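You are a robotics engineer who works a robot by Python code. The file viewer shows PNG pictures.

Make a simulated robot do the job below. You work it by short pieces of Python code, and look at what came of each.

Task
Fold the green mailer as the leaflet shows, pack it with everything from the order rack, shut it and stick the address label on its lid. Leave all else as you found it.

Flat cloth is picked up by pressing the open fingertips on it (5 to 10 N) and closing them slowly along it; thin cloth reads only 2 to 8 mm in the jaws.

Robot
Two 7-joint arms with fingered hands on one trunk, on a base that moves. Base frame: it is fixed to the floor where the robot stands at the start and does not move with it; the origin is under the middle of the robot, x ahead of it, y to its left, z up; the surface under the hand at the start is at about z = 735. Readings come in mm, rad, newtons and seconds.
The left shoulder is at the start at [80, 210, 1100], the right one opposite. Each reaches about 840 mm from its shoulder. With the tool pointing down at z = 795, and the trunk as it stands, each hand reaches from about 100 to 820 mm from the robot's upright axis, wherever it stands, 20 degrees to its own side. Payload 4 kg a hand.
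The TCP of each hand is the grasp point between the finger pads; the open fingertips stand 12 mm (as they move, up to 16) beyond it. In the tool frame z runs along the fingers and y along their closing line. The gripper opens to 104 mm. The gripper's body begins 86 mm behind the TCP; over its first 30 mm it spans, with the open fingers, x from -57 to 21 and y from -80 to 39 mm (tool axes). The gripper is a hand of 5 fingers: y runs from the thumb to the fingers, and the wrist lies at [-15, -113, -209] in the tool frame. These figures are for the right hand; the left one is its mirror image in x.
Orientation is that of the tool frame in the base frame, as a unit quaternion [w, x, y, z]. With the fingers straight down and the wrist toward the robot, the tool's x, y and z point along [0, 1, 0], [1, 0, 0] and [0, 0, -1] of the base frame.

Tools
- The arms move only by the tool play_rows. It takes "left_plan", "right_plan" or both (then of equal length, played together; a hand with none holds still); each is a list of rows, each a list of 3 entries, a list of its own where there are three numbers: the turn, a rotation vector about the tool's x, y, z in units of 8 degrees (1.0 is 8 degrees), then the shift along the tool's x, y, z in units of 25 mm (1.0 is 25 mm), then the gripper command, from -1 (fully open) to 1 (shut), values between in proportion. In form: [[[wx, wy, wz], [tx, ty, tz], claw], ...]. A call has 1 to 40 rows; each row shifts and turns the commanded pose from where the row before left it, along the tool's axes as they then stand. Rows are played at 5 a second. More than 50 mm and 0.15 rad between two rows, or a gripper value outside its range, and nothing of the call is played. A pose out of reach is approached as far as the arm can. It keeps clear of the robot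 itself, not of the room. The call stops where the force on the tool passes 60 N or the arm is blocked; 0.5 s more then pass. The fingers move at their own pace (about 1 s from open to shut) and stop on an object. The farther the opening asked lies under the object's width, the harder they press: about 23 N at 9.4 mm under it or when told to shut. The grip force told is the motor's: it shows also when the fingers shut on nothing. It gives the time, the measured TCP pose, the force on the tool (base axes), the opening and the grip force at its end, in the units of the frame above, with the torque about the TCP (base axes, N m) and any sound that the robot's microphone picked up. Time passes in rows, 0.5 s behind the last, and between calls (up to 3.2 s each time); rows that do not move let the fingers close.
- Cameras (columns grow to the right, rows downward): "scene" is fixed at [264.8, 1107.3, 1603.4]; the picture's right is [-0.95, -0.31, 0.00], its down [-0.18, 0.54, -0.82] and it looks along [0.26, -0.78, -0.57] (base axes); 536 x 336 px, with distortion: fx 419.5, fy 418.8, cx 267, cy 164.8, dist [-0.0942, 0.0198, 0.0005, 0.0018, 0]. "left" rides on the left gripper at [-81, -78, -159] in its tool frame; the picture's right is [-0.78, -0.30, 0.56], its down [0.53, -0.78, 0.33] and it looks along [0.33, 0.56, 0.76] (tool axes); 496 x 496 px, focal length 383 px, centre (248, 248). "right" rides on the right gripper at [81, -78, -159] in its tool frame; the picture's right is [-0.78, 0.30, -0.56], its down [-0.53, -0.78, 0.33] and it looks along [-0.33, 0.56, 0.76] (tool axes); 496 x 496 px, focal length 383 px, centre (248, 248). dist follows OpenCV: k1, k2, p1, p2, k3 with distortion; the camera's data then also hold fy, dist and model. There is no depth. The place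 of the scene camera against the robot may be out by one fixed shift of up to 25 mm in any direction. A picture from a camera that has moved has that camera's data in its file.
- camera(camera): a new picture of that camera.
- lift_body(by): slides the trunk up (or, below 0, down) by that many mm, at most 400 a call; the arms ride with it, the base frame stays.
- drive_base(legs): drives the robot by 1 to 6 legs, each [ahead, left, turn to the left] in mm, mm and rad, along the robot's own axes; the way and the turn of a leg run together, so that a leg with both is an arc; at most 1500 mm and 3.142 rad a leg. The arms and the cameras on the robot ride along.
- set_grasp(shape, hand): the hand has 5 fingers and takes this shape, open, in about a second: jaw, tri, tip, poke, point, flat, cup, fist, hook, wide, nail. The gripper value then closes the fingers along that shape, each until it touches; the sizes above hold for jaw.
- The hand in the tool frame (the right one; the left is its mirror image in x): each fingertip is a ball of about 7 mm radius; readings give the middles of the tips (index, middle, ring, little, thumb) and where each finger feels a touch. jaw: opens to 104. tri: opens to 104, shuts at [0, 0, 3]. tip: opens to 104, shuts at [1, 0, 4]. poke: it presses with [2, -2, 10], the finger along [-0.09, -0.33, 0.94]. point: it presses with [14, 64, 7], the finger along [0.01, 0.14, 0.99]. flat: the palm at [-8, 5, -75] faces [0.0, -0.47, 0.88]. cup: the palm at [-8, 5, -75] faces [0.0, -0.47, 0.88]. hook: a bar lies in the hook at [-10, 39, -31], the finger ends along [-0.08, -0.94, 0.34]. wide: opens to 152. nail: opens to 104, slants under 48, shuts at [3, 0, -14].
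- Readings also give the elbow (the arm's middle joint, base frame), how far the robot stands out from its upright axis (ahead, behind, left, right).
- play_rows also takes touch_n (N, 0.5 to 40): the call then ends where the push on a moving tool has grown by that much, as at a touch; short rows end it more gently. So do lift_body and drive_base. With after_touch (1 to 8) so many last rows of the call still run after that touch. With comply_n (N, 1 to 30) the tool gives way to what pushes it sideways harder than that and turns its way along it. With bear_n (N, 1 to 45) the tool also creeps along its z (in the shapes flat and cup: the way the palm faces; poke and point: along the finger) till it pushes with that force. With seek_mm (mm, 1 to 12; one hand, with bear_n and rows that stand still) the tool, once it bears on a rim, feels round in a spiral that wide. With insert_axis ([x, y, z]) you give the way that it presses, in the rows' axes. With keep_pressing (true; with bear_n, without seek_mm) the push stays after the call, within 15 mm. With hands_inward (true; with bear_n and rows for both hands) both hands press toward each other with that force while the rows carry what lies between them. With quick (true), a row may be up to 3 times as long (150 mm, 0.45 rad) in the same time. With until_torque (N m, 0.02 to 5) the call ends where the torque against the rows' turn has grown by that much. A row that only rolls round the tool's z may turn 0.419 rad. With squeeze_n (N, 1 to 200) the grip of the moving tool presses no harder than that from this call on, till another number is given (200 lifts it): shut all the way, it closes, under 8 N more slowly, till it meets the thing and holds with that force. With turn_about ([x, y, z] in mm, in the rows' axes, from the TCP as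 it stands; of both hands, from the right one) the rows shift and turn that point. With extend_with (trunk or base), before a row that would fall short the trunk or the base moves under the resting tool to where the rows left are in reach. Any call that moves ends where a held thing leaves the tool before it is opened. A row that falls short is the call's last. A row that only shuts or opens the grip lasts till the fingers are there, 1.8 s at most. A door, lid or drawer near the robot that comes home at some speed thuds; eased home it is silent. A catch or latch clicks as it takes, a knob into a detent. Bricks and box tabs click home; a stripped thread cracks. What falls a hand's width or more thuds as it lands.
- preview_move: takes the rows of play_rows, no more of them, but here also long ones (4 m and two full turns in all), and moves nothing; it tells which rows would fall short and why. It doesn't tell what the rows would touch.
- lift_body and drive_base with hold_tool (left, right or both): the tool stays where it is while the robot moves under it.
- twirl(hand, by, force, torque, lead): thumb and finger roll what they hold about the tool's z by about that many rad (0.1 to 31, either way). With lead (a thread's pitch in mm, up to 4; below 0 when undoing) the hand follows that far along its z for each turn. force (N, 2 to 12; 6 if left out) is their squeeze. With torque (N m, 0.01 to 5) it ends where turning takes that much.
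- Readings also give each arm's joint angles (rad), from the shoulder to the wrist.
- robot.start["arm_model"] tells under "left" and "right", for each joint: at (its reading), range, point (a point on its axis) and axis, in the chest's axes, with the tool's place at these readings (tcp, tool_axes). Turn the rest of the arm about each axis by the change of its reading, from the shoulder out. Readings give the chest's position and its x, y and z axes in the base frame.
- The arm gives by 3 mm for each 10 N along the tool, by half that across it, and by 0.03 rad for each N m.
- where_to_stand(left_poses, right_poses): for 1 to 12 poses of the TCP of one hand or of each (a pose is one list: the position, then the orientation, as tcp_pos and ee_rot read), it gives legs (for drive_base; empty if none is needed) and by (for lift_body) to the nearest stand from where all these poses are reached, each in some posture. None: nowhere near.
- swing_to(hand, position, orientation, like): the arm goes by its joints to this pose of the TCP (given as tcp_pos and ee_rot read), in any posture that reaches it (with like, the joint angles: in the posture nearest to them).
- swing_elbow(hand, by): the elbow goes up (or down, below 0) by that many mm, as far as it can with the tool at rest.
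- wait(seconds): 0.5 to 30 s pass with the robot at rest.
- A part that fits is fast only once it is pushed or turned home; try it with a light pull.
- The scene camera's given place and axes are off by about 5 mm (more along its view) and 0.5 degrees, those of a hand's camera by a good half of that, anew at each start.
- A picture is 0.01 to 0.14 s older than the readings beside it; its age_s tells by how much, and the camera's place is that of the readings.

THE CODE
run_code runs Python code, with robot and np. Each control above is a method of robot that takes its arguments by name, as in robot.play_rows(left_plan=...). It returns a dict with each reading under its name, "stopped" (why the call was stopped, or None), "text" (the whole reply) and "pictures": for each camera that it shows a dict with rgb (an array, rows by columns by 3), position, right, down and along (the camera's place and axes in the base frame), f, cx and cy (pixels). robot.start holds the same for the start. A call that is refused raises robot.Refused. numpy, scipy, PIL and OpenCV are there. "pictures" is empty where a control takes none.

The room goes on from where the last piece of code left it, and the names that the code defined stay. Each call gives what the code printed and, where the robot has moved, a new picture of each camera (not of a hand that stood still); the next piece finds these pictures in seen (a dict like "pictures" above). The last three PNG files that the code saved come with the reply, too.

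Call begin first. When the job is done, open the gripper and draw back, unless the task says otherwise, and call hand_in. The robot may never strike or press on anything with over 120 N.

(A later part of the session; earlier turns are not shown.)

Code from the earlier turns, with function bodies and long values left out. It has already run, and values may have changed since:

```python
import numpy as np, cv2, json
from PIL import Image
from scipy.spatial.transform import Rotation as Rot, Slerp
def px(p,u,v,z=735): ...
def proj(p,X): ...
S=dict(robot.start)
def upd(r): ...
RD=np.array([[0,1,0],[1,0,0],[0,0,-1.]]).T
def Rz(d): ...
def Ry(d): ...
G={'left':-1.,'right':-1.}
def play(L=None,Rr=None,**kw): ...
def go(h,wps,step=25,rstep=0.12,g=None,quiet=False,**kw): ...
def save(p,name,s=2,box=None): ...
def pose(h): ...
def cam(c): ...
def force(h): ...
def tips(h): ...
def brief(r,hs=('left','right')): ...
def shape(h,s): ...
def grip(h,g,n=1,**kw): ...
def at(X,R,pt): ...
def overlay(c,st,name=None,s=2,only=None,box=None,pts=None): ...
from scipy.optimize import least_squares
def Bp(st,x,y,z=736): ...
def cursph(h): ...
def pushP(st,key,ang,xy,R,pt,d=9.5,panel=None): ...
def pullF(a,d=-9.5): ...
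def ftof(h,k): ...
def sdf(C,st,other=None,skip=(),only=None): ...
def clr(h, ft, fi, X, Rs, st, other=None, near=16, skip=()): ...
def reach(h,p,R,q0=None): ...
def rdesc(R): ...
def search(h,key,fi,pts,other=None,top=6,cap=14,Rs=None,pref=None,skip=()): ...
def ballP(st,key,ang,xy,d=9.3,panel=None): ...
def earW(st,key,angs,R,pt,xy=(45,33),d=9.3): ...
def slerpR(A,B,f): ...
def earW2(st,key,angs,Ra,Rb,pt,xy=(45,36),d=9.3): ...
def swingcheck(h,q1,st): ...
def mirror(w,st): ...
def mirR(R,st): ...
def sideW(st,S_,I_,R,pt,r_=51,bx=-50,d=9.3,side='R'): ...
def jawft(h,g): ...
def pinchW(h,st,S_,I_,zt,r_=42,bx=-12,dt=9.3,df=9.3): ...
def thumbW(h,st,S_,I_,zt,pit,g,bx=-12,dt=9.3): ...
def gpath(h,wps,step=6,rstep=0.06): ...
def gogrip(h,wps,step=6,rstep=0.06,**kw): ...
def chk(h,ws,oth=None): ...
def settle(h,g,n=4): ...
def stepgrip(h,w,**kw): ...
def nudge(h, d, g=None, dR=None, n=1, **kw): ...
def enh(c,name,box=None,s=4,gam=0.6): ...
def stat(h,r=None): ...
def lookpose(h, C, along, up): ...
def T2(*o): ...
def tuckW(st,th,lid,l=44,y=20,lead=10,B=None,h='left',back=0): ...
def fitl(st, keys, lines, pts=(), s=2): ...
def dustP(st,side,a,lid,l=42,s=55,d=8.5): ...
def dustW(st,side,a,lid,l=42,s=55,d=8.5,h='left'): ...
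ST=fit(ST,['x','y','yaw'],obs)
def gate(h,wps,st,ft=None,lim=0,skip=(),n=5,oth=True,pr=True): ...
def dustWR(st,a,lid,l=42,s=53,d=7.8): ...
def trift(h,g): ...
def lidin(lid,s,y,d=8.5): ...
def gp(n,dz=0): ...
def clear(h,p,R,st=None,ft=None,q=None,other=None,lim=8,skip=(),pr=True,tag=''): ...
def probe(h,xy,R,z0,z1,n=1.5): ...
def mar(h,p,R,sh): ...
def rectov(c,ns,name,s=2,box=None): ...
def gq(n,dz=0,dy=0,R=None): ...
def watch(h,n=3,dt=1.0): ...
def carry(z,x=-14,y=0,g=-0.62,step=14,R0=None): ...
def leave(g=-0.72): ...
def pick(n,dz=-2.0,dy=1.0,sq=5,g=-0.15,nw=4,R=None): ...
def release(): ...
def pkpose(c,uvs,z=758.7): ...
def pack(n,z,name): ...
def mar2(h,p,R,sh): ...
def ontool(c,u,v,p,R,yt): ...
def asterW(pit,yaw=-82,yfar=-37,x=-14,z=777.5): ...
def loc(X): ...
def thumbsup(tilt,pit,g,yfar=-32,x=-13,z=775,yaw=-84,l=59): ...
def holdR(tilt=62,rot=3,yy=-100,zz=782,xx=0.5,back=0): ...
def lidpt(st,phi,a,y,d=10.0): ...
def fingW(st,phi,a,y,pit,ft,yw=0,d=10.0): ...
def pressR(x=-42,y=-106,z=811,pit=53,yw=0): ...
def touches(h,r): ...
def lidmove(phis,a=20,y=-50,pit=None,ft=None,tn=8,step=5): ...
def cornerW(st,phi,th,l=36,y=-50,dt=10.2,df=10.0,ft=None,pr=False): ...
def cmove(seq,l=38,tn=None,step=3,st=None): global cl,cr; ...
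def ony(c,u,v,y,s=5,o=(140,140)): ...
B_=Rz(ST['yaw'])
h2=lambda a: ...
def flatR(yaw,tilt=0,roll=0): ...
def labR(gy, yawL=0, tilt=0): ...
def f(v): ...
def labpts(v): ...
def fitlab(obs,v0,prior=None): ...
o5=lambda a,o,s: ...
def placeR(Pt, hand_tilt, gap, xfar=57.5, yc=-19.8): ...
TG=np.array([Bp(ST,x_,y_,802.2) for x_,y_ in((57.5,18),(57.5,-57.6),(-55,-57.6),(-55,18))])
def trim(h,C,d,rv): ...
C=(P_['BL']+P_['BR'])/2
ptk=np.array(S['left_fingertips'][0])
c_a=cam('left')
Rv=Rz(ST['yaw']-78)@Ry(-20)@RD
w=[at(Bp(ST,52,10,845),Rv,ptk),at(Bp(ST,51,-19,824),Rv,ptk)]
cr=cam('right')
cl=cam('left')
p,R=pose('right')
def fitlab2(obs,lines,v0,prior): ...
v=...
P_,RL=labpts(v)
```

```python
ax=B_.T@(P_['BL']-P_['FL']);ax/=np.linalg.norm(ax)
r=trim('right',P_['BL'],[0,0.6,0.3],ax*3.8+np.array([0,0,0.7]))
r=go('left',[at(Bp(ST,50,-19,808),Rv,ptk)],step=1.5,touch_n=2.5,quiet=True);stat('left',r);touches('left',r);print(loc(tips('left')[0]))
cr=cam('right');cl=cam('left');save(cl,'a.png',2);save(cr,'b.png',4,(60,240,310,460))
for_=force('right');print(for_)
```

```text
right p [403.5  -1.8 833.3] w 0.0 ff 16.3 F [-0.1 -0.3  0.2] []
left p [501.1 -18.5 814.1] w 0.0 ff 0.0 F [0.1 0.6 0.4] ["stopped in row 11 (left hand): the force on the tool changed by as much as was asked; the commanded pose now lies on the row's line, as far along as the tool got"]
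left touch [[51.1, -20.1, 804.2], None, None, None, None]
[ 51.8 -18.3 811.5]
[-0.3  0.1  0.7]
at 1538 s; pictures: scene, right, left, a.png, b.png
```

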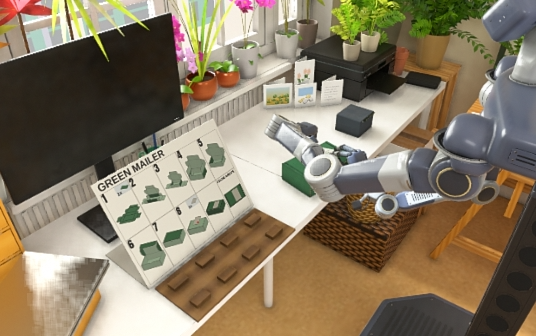

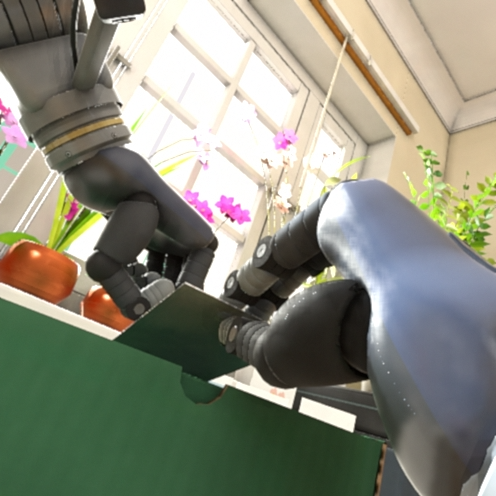

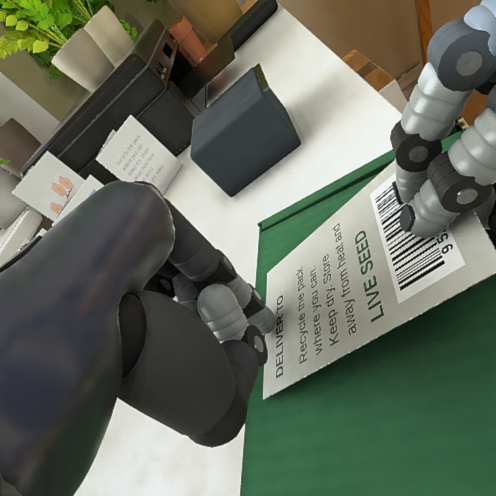

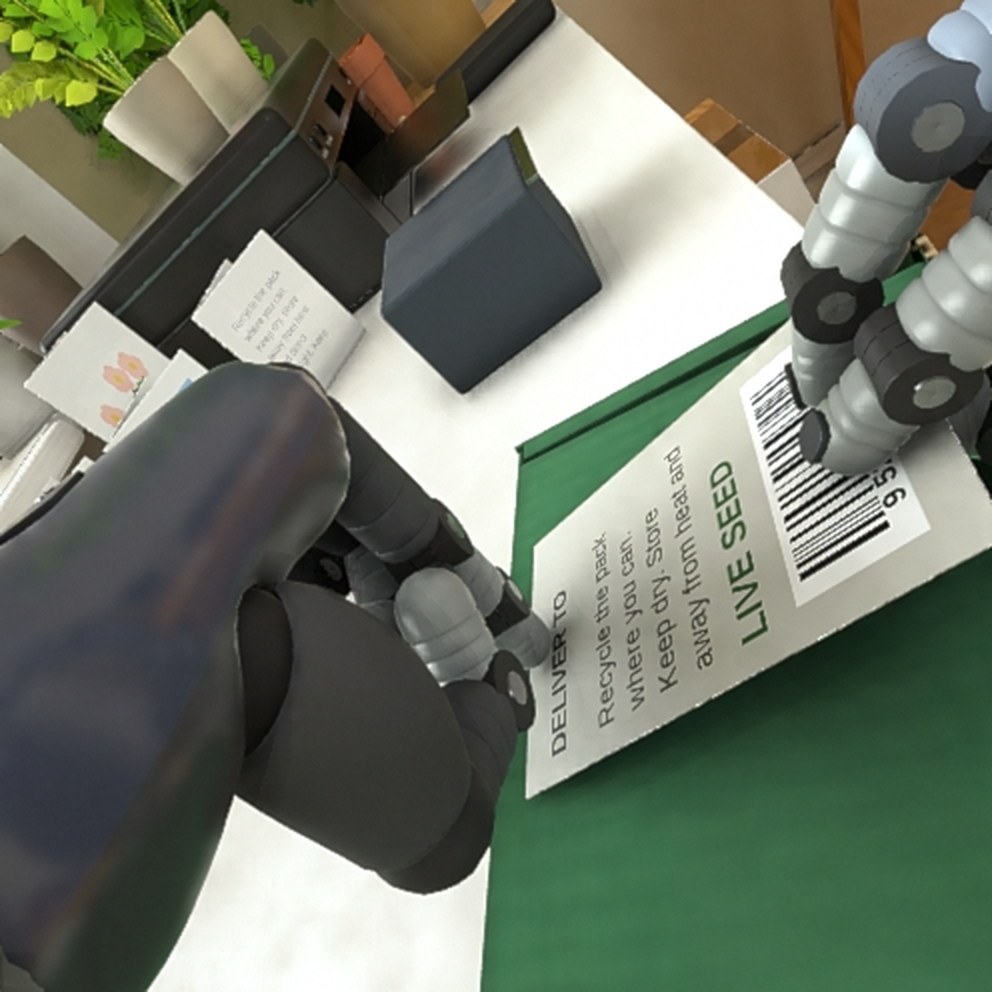

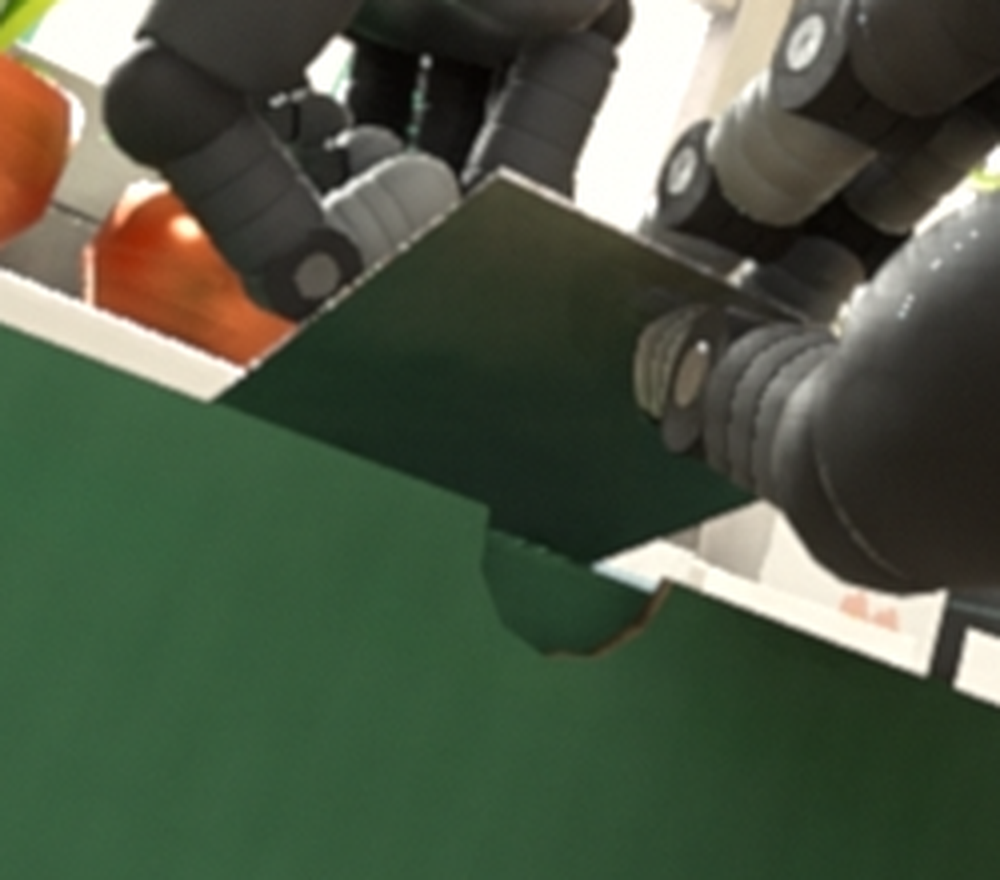

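```python
r=grip('left',G['left'],4,bear_n=4,keep_pressing=True);stat('left',r);touches('left',r)
cl=cam('left');save(cl,'a.png',4,(230,190,496,496))
for n,uv,z in [('BL',(526,798),802.5),('BR',(534,546),802.5),('hingeR',(520,462),802.2),('hinge2',(482,985),802.2)]:print(n,loc(px(cl,*h2(uv),z)))
```

```text
left p [500.7 -19.6 814.5] w 0.0 ff 0.1 F [ 1.4 -0.   3.4] []
left touch [[49.7, -25.1, 805.4], None, None, None, None]
BL [ 55.   18.1 802.5]
BR [ 56.9 -57.9 802.5]
hingeR [  65.4 -100.   802.2]
hinge2 [ 63.9  53.7 802.2]
at 1539 s; pictures: scene, a.png
```

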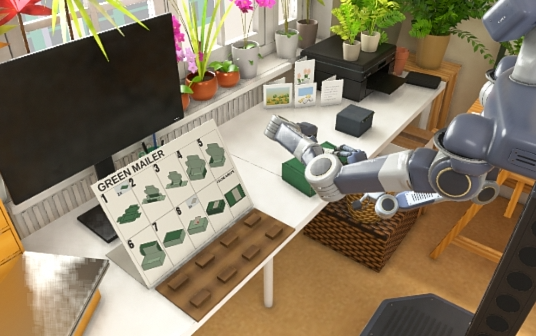

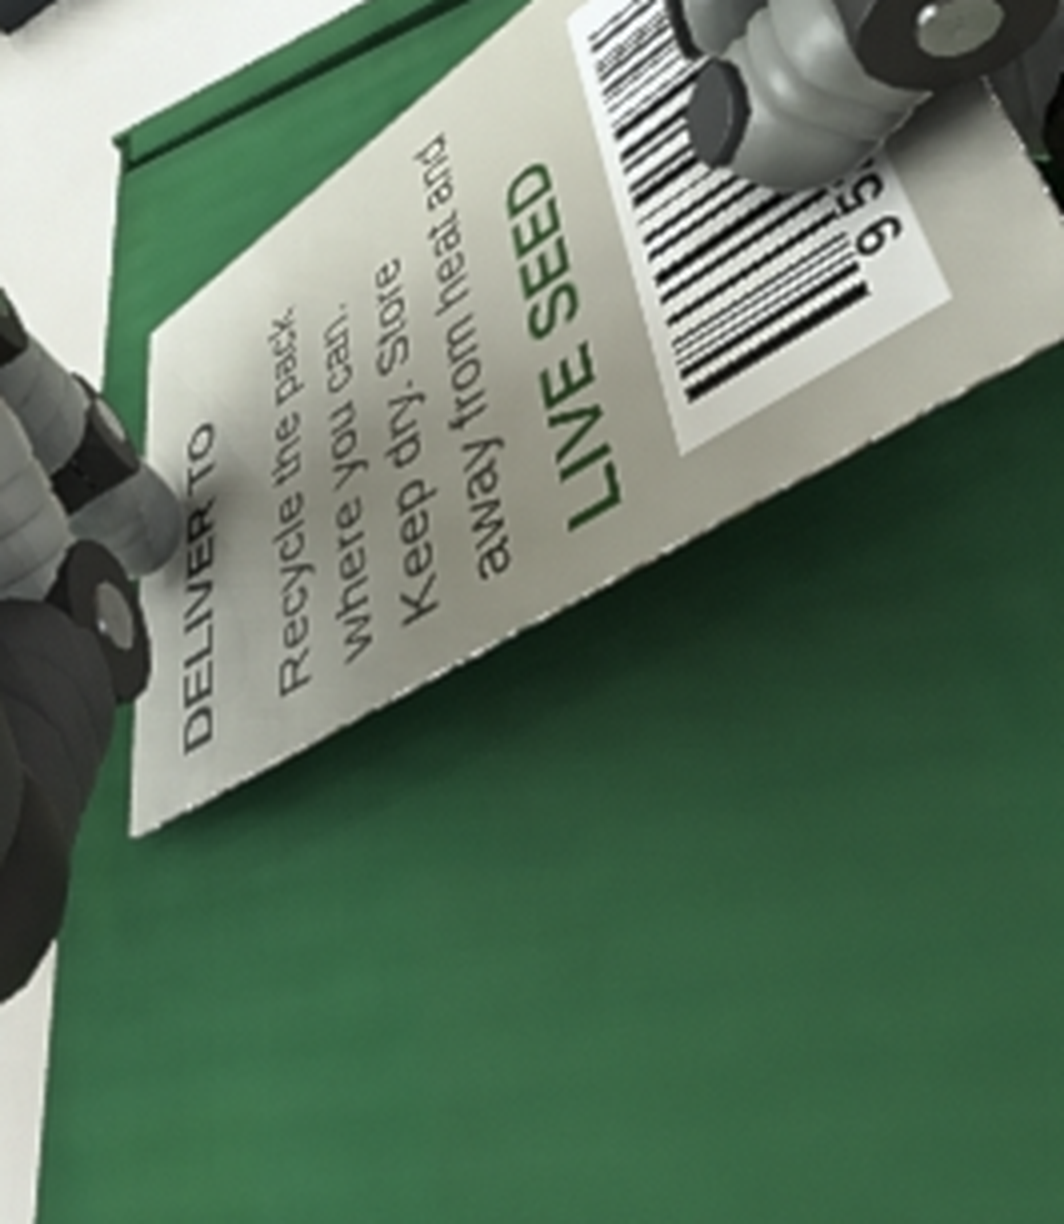

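```python
r=nudge('right',[0,0,3.5],g=0.86,n=2);r=nudge('right',[0,0,3.5],g=0.74,n=2)
r=grip('right',0.74,2);stat('right',r);touches('right',r);print(np.array([loc(t) for t in tips('right')[[0,1,4]]]).tolist())
clear('right',*pose('right'),ST,None,None,None,12)
c_a=cam('left');save(c_a,'c.png',2)
r=nudge('right',B_@np.array([-30,0,0.]),n=12,touch_n=3);touches('right',r);stat('left')
cr=cam('right');cl=cam('left');save(cl,'a.png',2);save(cr,'b.png',2)
```

```text
right p [405.   -3.1 836. ] w 3.3 ff 0.0 F [ 0.7 -0.4 -0.5] []
right p [404.1  -2.6 840.9] w 13.3 ff 0.0 F [ 0.9  0.  -0.2] []
right p [404.1  -2.5 840.9] w 13.3 ff 0.1 F [-0.7  0.2  0.1] []
right touch None
[[-38.2, -12.5, 855.5], [-38.3, -31.0, 852.0], [-44.0, -20.3, 826.3]]
 F/thumb2:5 F/thumb3:8 lid/thumb2:6 lid/thumb3:7 tuck/thumb2:6 tuck/thumb3:7
right p [374.7   5.1 839.9] w 13.4 ff 0.0 F [-0.3  0.2 -0.5] []
right touch None
left p [499.7 -19.6 811.6] w 0.0 ff 0.1 F [-0.7 -0.7  3.5] []
at 1545 s; pictures: scene, right, c.png, a.png, b.png
```

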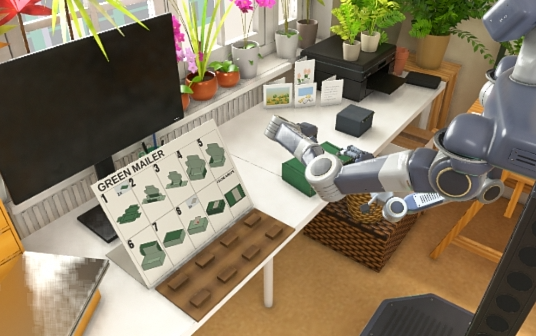

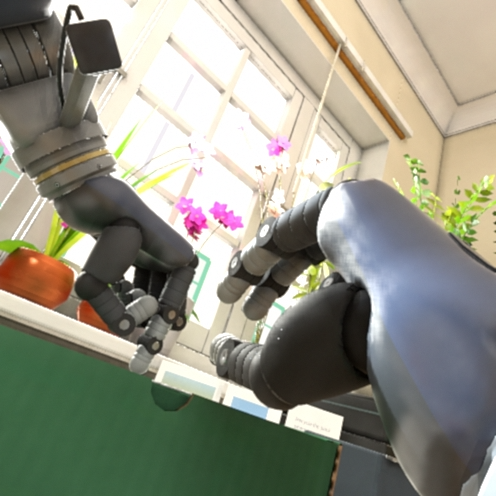

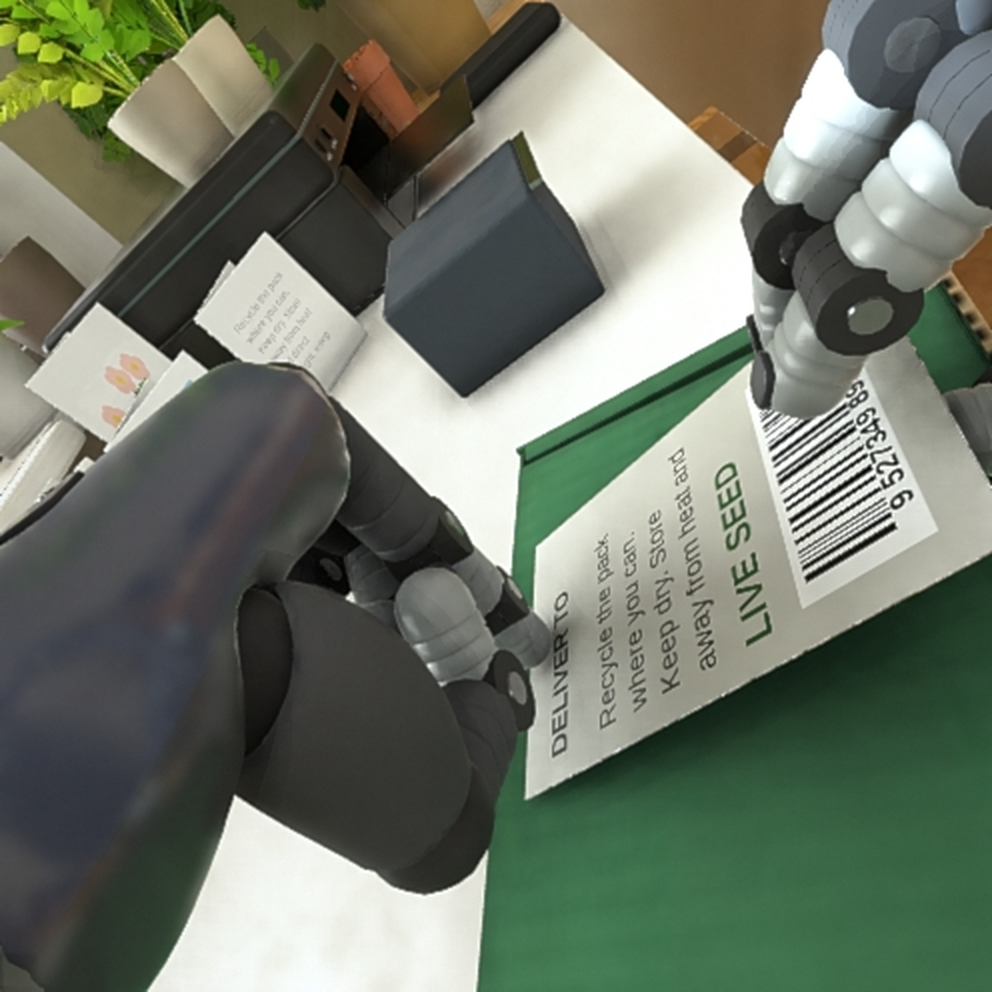

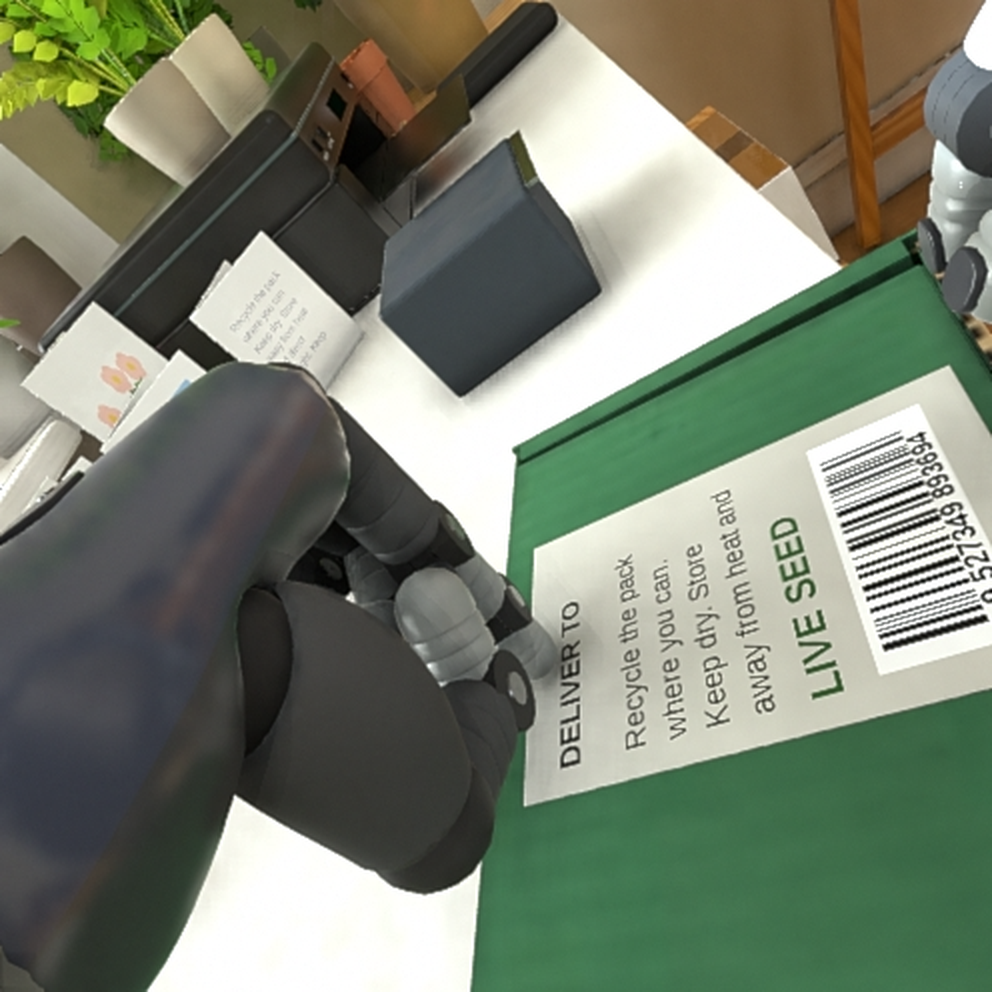

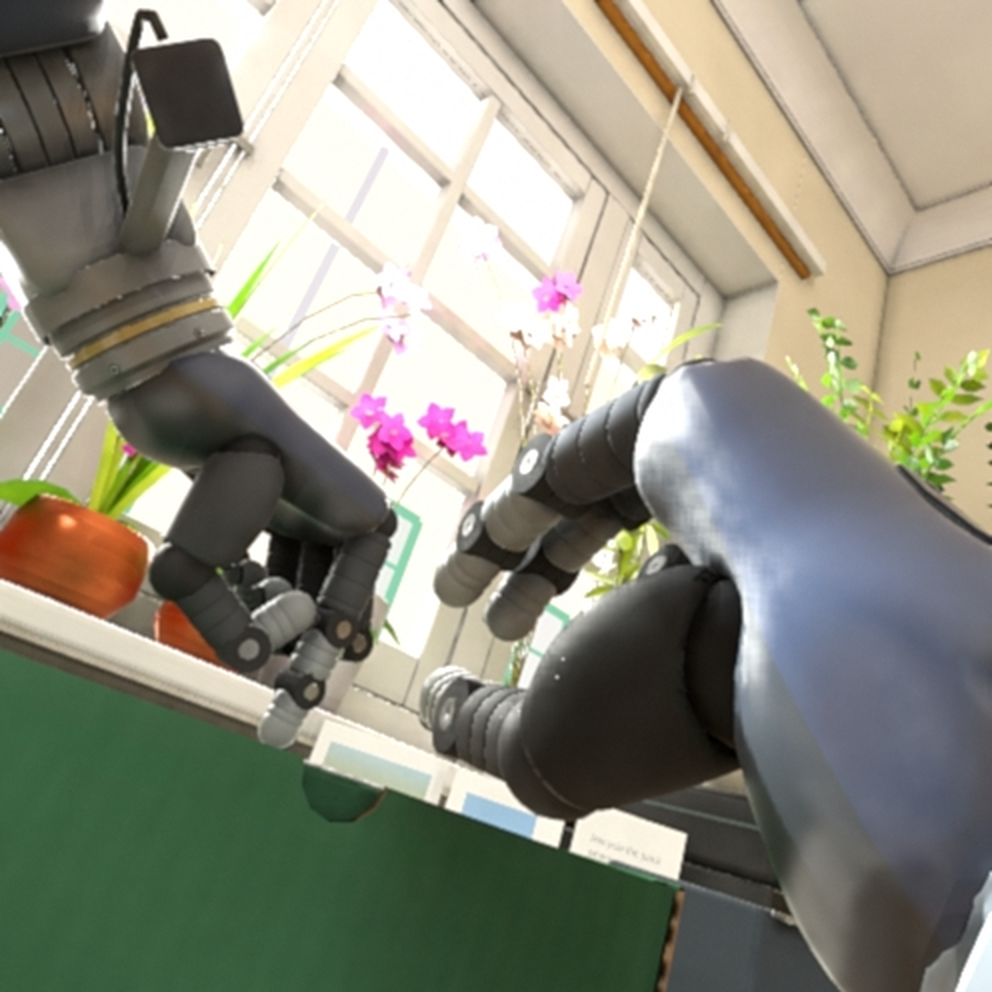

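```python
p,R=pose('right')
w=[(p+B_@np.array([-25,0,15.]),R),([345,-200,880],flatR(10,25))]
if gate('right',w,ST,lim=3,skip=('label',)):r=go('right',w,step=15,rstep=0.08,quiet=True);stat('right',r)
r=nudge('left',[0,0,14],n=5)
r=go('left',[at(Bp(ST,10,45,850),Rv,ptk)],step=14,quiet=True);stat('left',r)
cr=cam('right');cl=cam('left');overlay(cl,ST,s=2,only=['lid'],pts=TG).save('a.png');save(cr,'b.png',2)
```

```text
gate ok {}
right p [ 346.7 -200.   880.2] w 13.4 ff 0.1 F [-0.3  0.3 -0.8] []
left p [501.4 -19.7 823.1] w 0.0 ff 0.1 F [ 0.1 -0.4  0.3] []
left p [473.3  51.1 853.9] w 0.0 ff 0.0 F [ 0.3 -0.1  0.1] []
at 1553 s; pictures: scene, right, left, a.png, b.png
```

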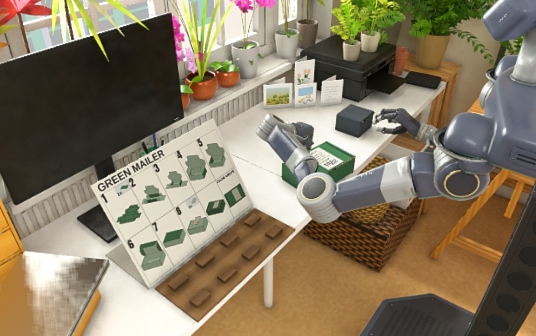

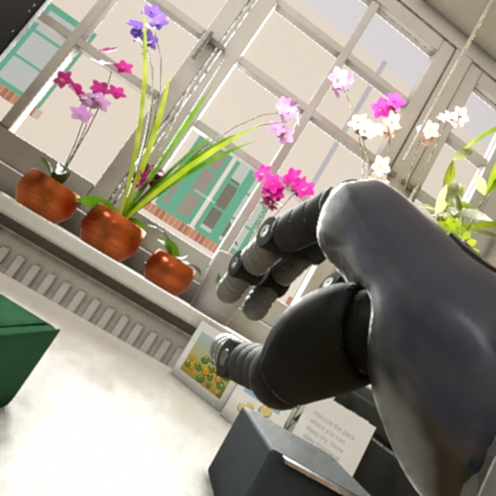

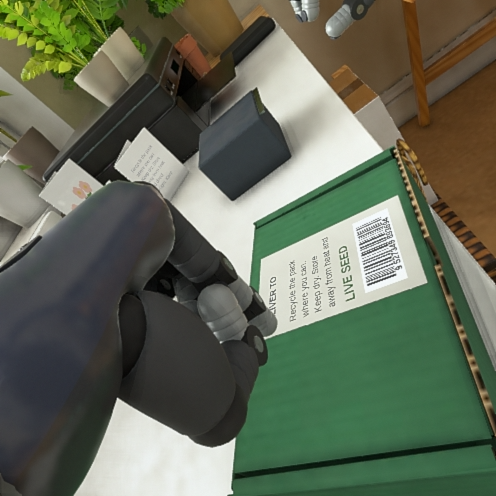

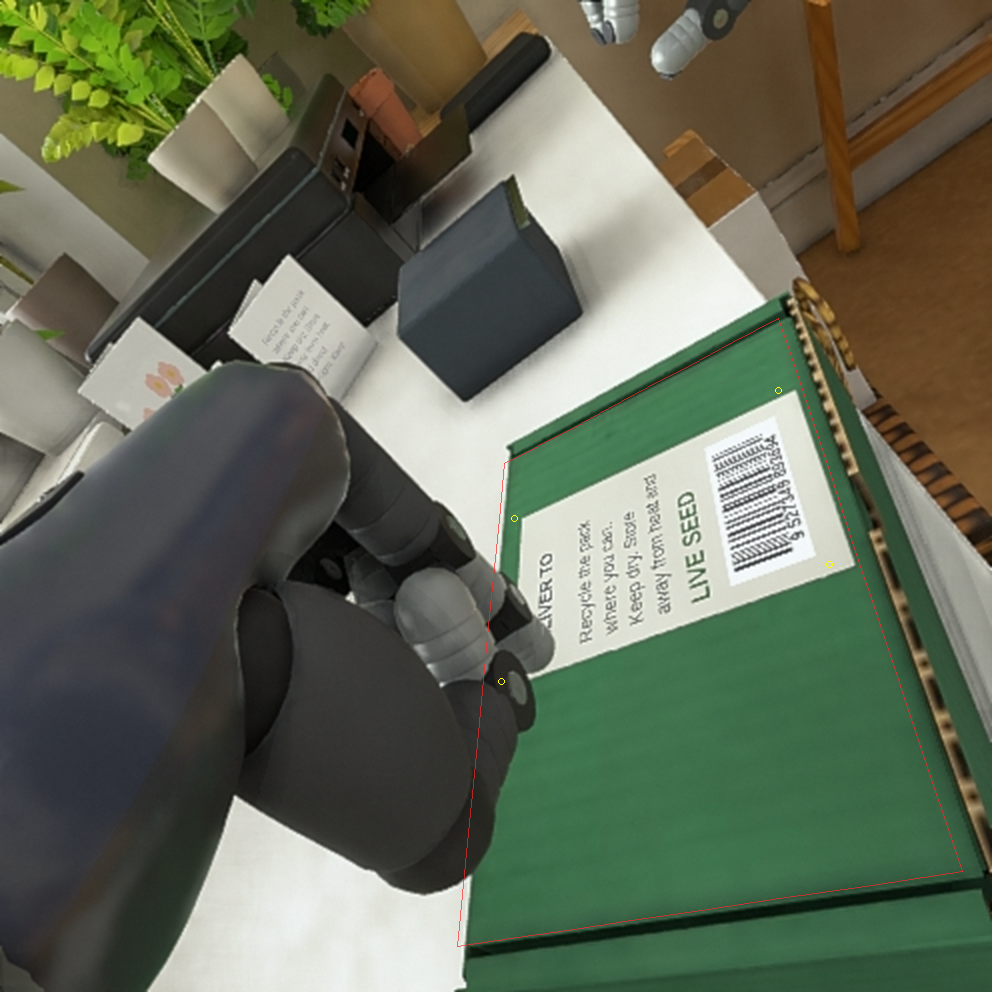

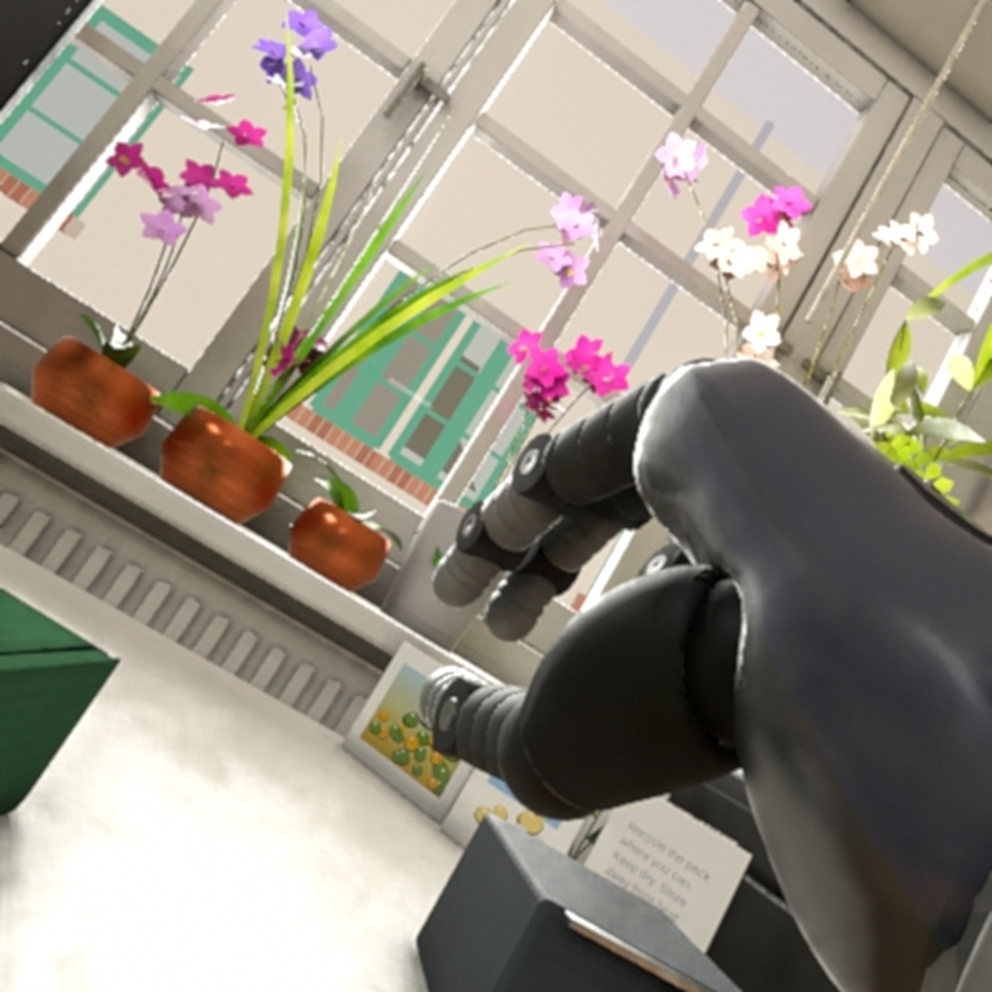

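```python
for n,uv in [('BR',(522,518)),('FR',(795,391)),('FL',(855,566)),('hingeR',(510,460)),('hingeL',(467,948)),('frontR',(788,322)),('frontL',(975,880))]:print(n,loc(px(cl,*h2(uv),801.5)))
def dab(x,y,F=7,n=6):
    r=go('left',[at(Bp(ST,x,y,820),Rv,ptk)],step=14,quiet=True)
    if r['stopped']:stat('left',r);return False
    r=go('left',[at(Bp(ST,x,y,804),Rv,ptk)],step=2.5,touch_n=2,quiet=True);z0=tips('left')[0][2]
    r=grip('left',G['left'],n,bear_n=F);x_=[l for l in r['text'].split('\n') if 'heard' in l or 'stopped' in l]
    print((x,y),'z %.1f -> %.1f'%(z0,tips('left')[0][2]),'F',np.round(force('left'),1),x_,end=' ');touches('left',r)
    p,R=pose('left');r=go('left',[(p+[0,0,12],R)],step=6,quiet=True);return True
dab(0,-20,8,10)
cl=cam('left');save(cl,'a.png',2)
```

```text
BR [ 54.2 -56.6 801.5]
FR [-59.8 -54.5 801.5]
FL [-60.7  20.8 801.5]
hingeR [ 63.6 -97.1 801.5]
hingeL [ 63.   97.9 801.5]
frontR [-64.7 -91.4 801.5]
frontL [-63.7  98.9 801.5]
(0, -20) z 809.2 -> 806.5 F [ 0.1 -1.1  8.7] [] left touch [[-0.1, -26.5, 800.6], None, None, None, None]
at 1560 s; pictures: scene, left, a.png
```

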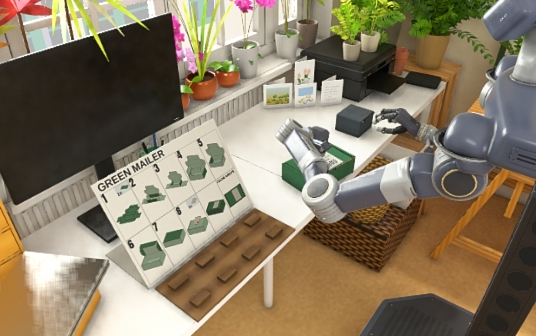

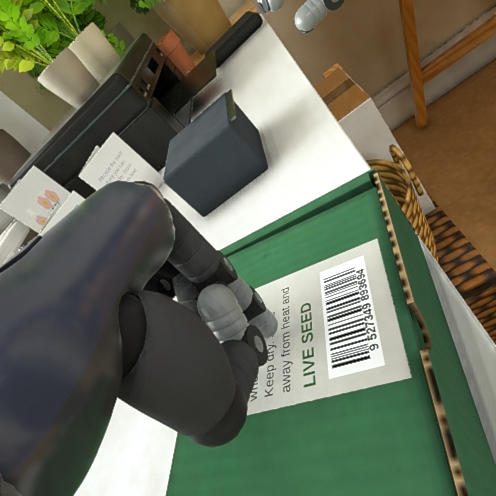

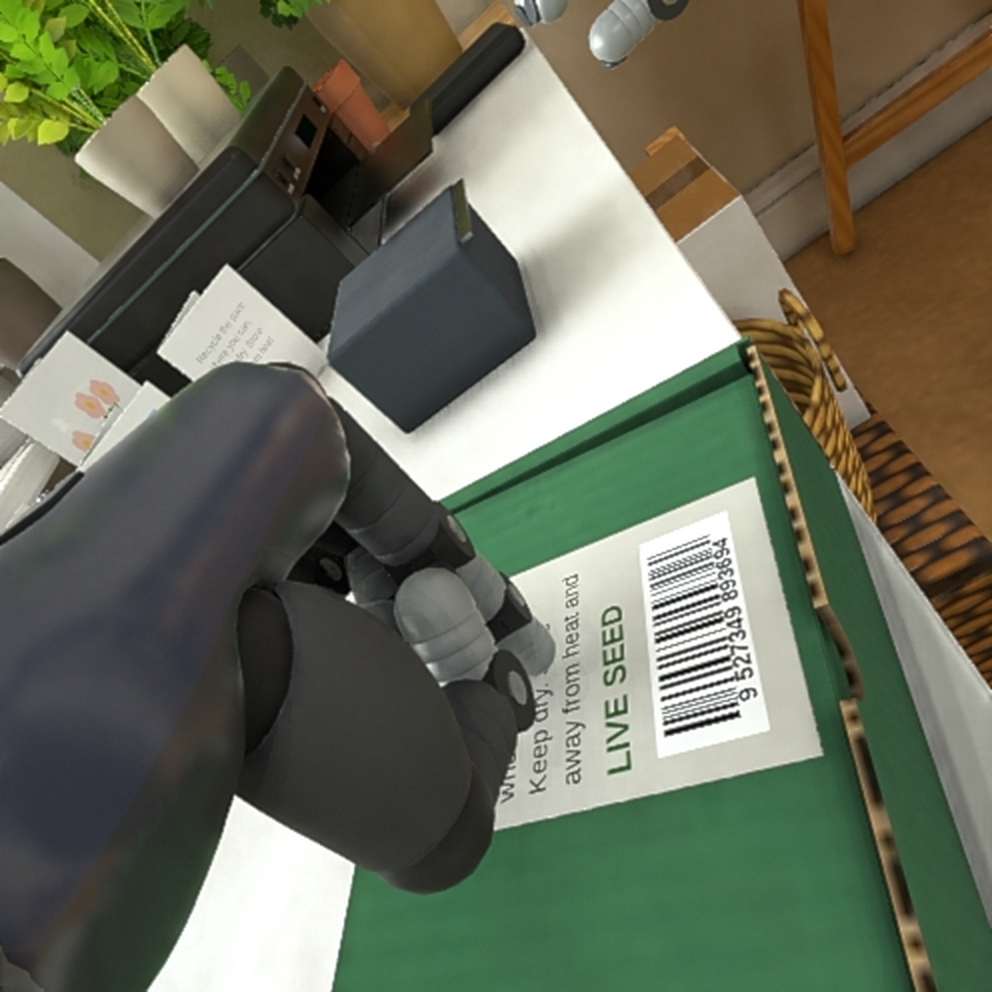

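```python
for x,y,F in [(42,-44,8),(42,-18,8),(42,7,8),(0,7,8),(0,-44,8),(-24,-18,6),(-46,-44,5),(-46,-18,5),(-46,7,5),(22,-18,8)]:
    if not dab(x,y,F,7):break
r=go('left',[at(Bp(ST,10,70,860),Rv,ptk)],step=14,quiet=True);stat('left',r)
cl=cam('left');save(cl,'a.png',2)
```

```text
(42, -44) z 808.6 -> 808.0 F [ 0.1 -0.2  7.5] [] left touch [[42.0, -50.1, 802.6], None, None, None, None]
(42, -18) z 810.3 -> 807.2 F [-1.7  1.8  7.9] [] left touch [[42.8, -24.6, 801.8], None, None, None, None]
(42, 7) z 809.2 -> 808.7 F [-0.3 -0.3  7.1] [] left touch [[41.7, 0.5, 802.0], None, None, None, None]
(0, 7) z 807.8 -> 807.4 F [-0.2 -0.1  7.7] [] left touch [[0.4, 0.5, 800.6], None, None, None, None]
(0, -44) z 808.0 -> 807.1 F [-0.5  0.9  6.6] [] left touch [[0.4, -49.5, 801.3], None, None, None, None]
(-24, -18) z 808.5 -> 807.4 F [-1.   0.1  6. ] [] left touch [[-23.4, -24.2, 800.3], None, None, None, None]
(-46, -44) z 806.7 -> 806.3 F [-0.3  0.1  5.3] [] left touch [[-44.7, -48.8, 799.0], None, None, None, None]
(-46, -18) z 806.6 -> 806.1 F [ 0.3 -0.3  5. ] [] left touch [[-45.0, -23.2, 798.8], None, None, None, None]
(-46, 7) z 805.8 -> 805.5 F [-1.1  0.8  6.3] [] left touch [[-45.8, 0.8, 798.5], None, None, None, None]
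(22, -18) z 808.3 -> 807.0 F [-1.8  1.6  7.9] [] left touch [[20.3, -22.8, 800.4], None, None, None, None]
left p [479.   75.7 862.7] w 0.0 ff 0.1 F [-0.1 -0.1  0.1] []
at 1619 s; pictures: scene, left, a.png
```

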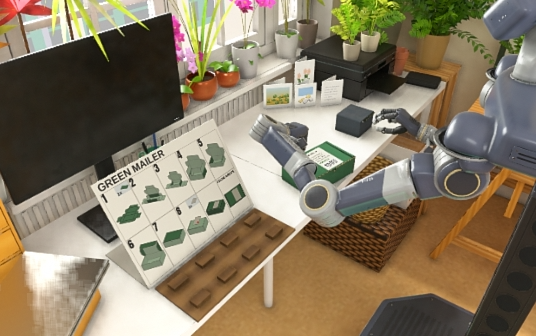

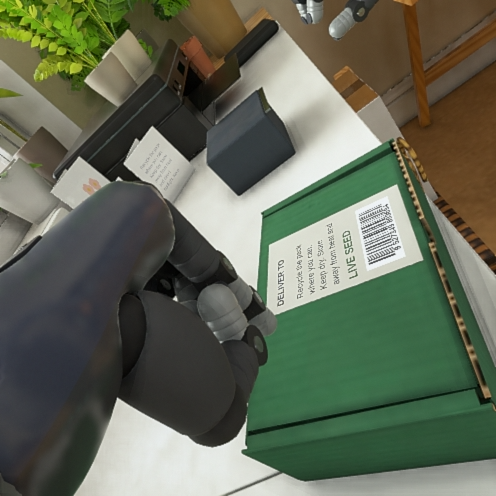

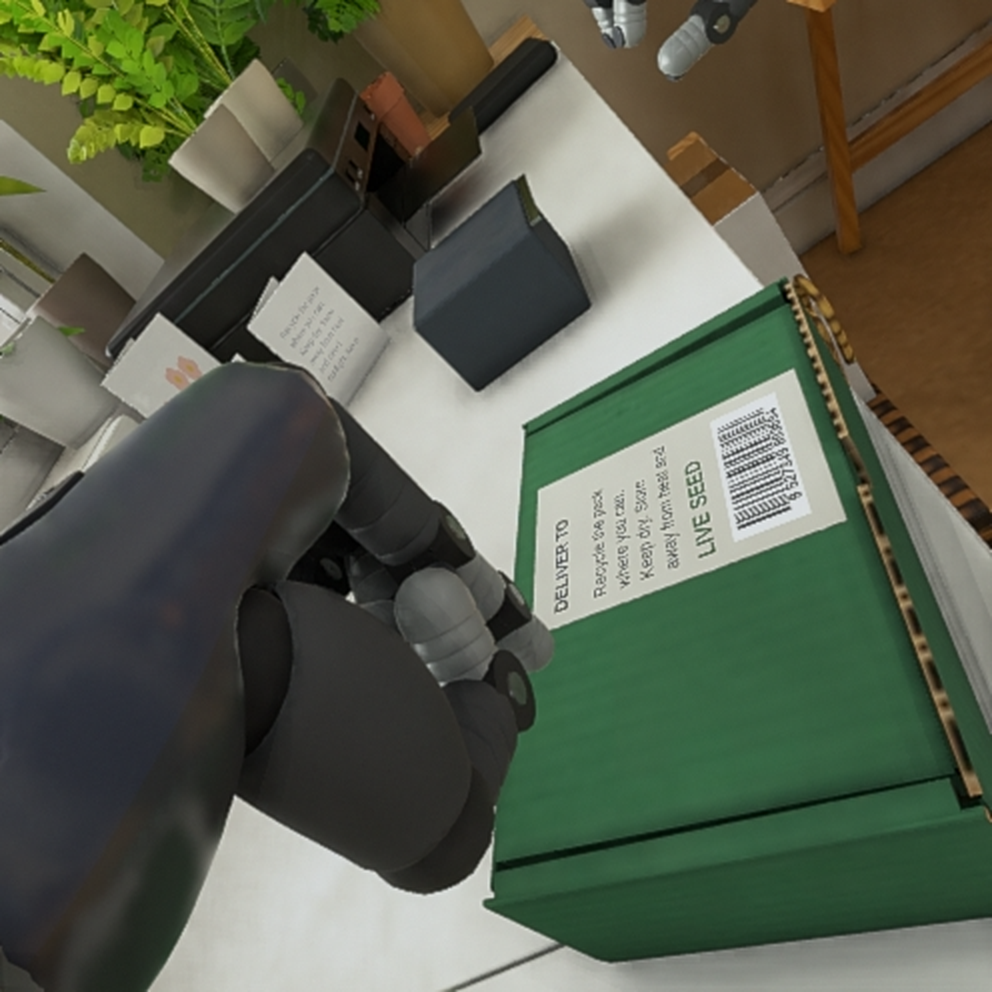

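```python
c_before=cl;P0=pose('left')
dab(8,-16,13,12)
r=go('left',[at(Bp(ST,20,-30,820),Rv,ptk)],step=14,quiet=True)
r=go('left',[at(Bp(ST,20,-30,804),Rv,ptk)],step=2.5,touch_n=2,quiet=True)
r=grip('left',G['left'],4,bear_n=5)
r=nudge('left',B_@np.array([0,12.,0]),n=6,bear_n=5);touches('left',r)
r=nudge('left',B_@np.array([0,12.,0]),n=6,bear_n=5);touches('left',r)
p,R=pose('left');r=go('left',[(p+[0,0,14],R)],step=6,quiet=True)
r=go('left',[P0],step=14,quiet=True)
cl=cam('left');I=np.hstack([c_before['rgb'][120:496,220:496],cl['rgb'][120:496,220:496]]);Image.fromarray(I).resize((1380,940),Image.LANCZOS).save('a.png')
```

```text
(8, -16) z 807.5 -> 807.8 F [-1.9  0.8 13.9] [] left touch [[8.0, -21.9, 800.8], None, None, None, None]
left p [470.7 -12.9 810.2] w 0.0 ff 0.0 F [-1.3  0.2  4.5] []
left touch [[20.6, -25.9, 801.4], None, None, None, None]
left p [473.9  -2.4 810.8] w 0.0 ff 0.1 F [-2.1 -1.6  5.8] []
left touch [[20.6, -12.5, 802.5], None, None, None, None]
at 1637 s; pictures: scene, a.png
```

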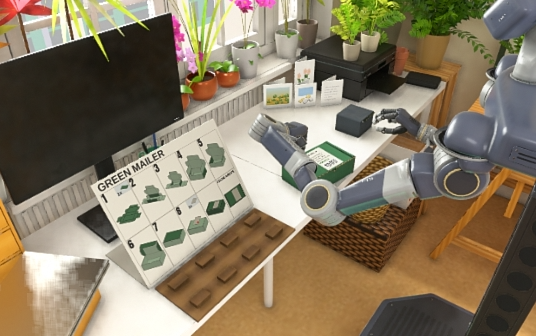

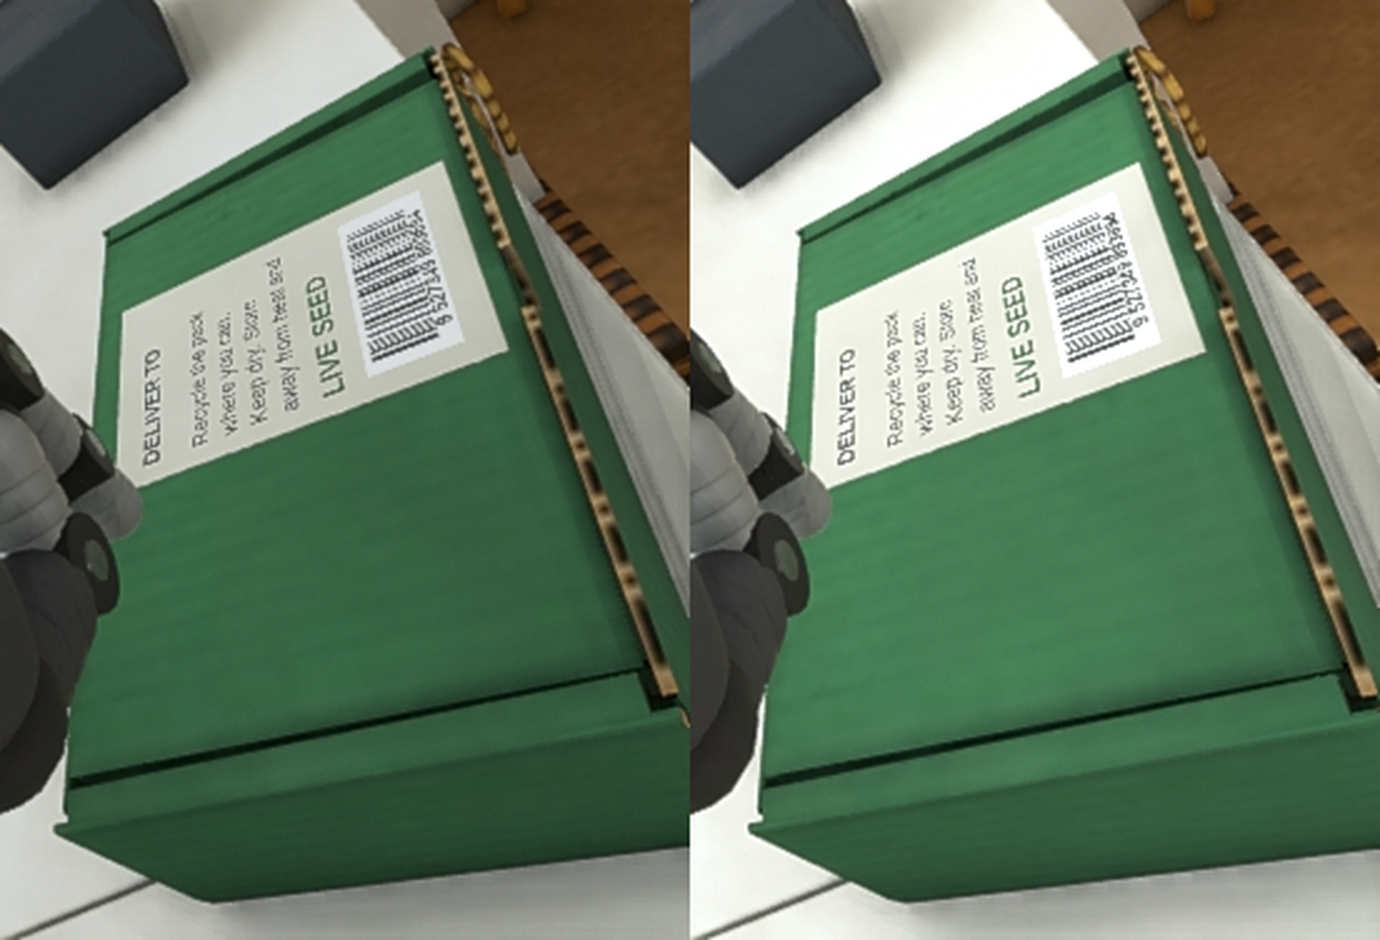

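```python
wl=[([400,170,930],Rz(-55)@Ry(-25)@RD),([310,240,940],Rz(-25)@Ry(-35)@RD)]
if gate('left',wl,ST,ft=ftof('left','poke'),lim=15):r=go('left',wl[:1],step=20,quiet=True);fin_l=cam('left');r=go('left',wl[1:],step=20,quiet=True);stat('left',r)
wr=[([300,-250,930],flatR(5,28))]
if gate('right',wr,ST,lim=15):r=go('right',wr,step=15,quiet=True);stat('right',r)
shape('left','jaw');shape('right','jaw');r=play([[[0,0,0],[0,0,0],-1.0]]*3,[[[0,0,0],[0,0,0],-1.0]]*3,squeeze_n=200)
r=upd(robot.wait(seconds=10));brief(r)
cs=cam('scene');cl=cam('left')
I=np.vstack([robot.start['pictures']['scene']['rgb'],cs['rgb']]);Image.fromarray(I).resize((1072,1344),Image.LANCZOS).save('a.png')
save(fin_l,'b.png',2);save(cl,'c.png',2)
```

```text
gate ok {}
left p [307.7 242.5 941.2] w 0.0 ff 0.1 F [0.8 0.7 0.4] []
gate ok {}
right p [ 300.7 -250.7  930.1] w 13.4 ff 0.0 F [ 0.1 -0.3  0.1] []
t=1654.8 stopped=None
 left: p=[307.7 241.3 941.6] z=[0.52, -0.24, -0.82] y=[0.74, -0.35, 0.57] F=[-0.3  0.1  0.2] w=101.2 ff=0.1 elbow=[-30.2 227.7 815.1] j=[1.86, -0.1, -1.31, 2.42, 0.87, -1.49, -0.66]
 right: p=[ 301.  -250.6  929.8] z=[0.88, 0.07, -0.47] y=[0.47, 0.04, 0.88] F=[ 0.8 -0.8  0. ] w=96.8 ff=0.0 elbow=[-228.4 -328.4  980.9] j=[-0.76, -1.07, 0.81, 2.18, 0.75, 0.39, -0.04]
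  >> left_mean force: [-0.01, 0.04, -0.03]
  >> right_mean force: [0.11, 0.06, 0.0]
at 1655 s; pictures: scene, right, left, a.png, b.png, c.png
```

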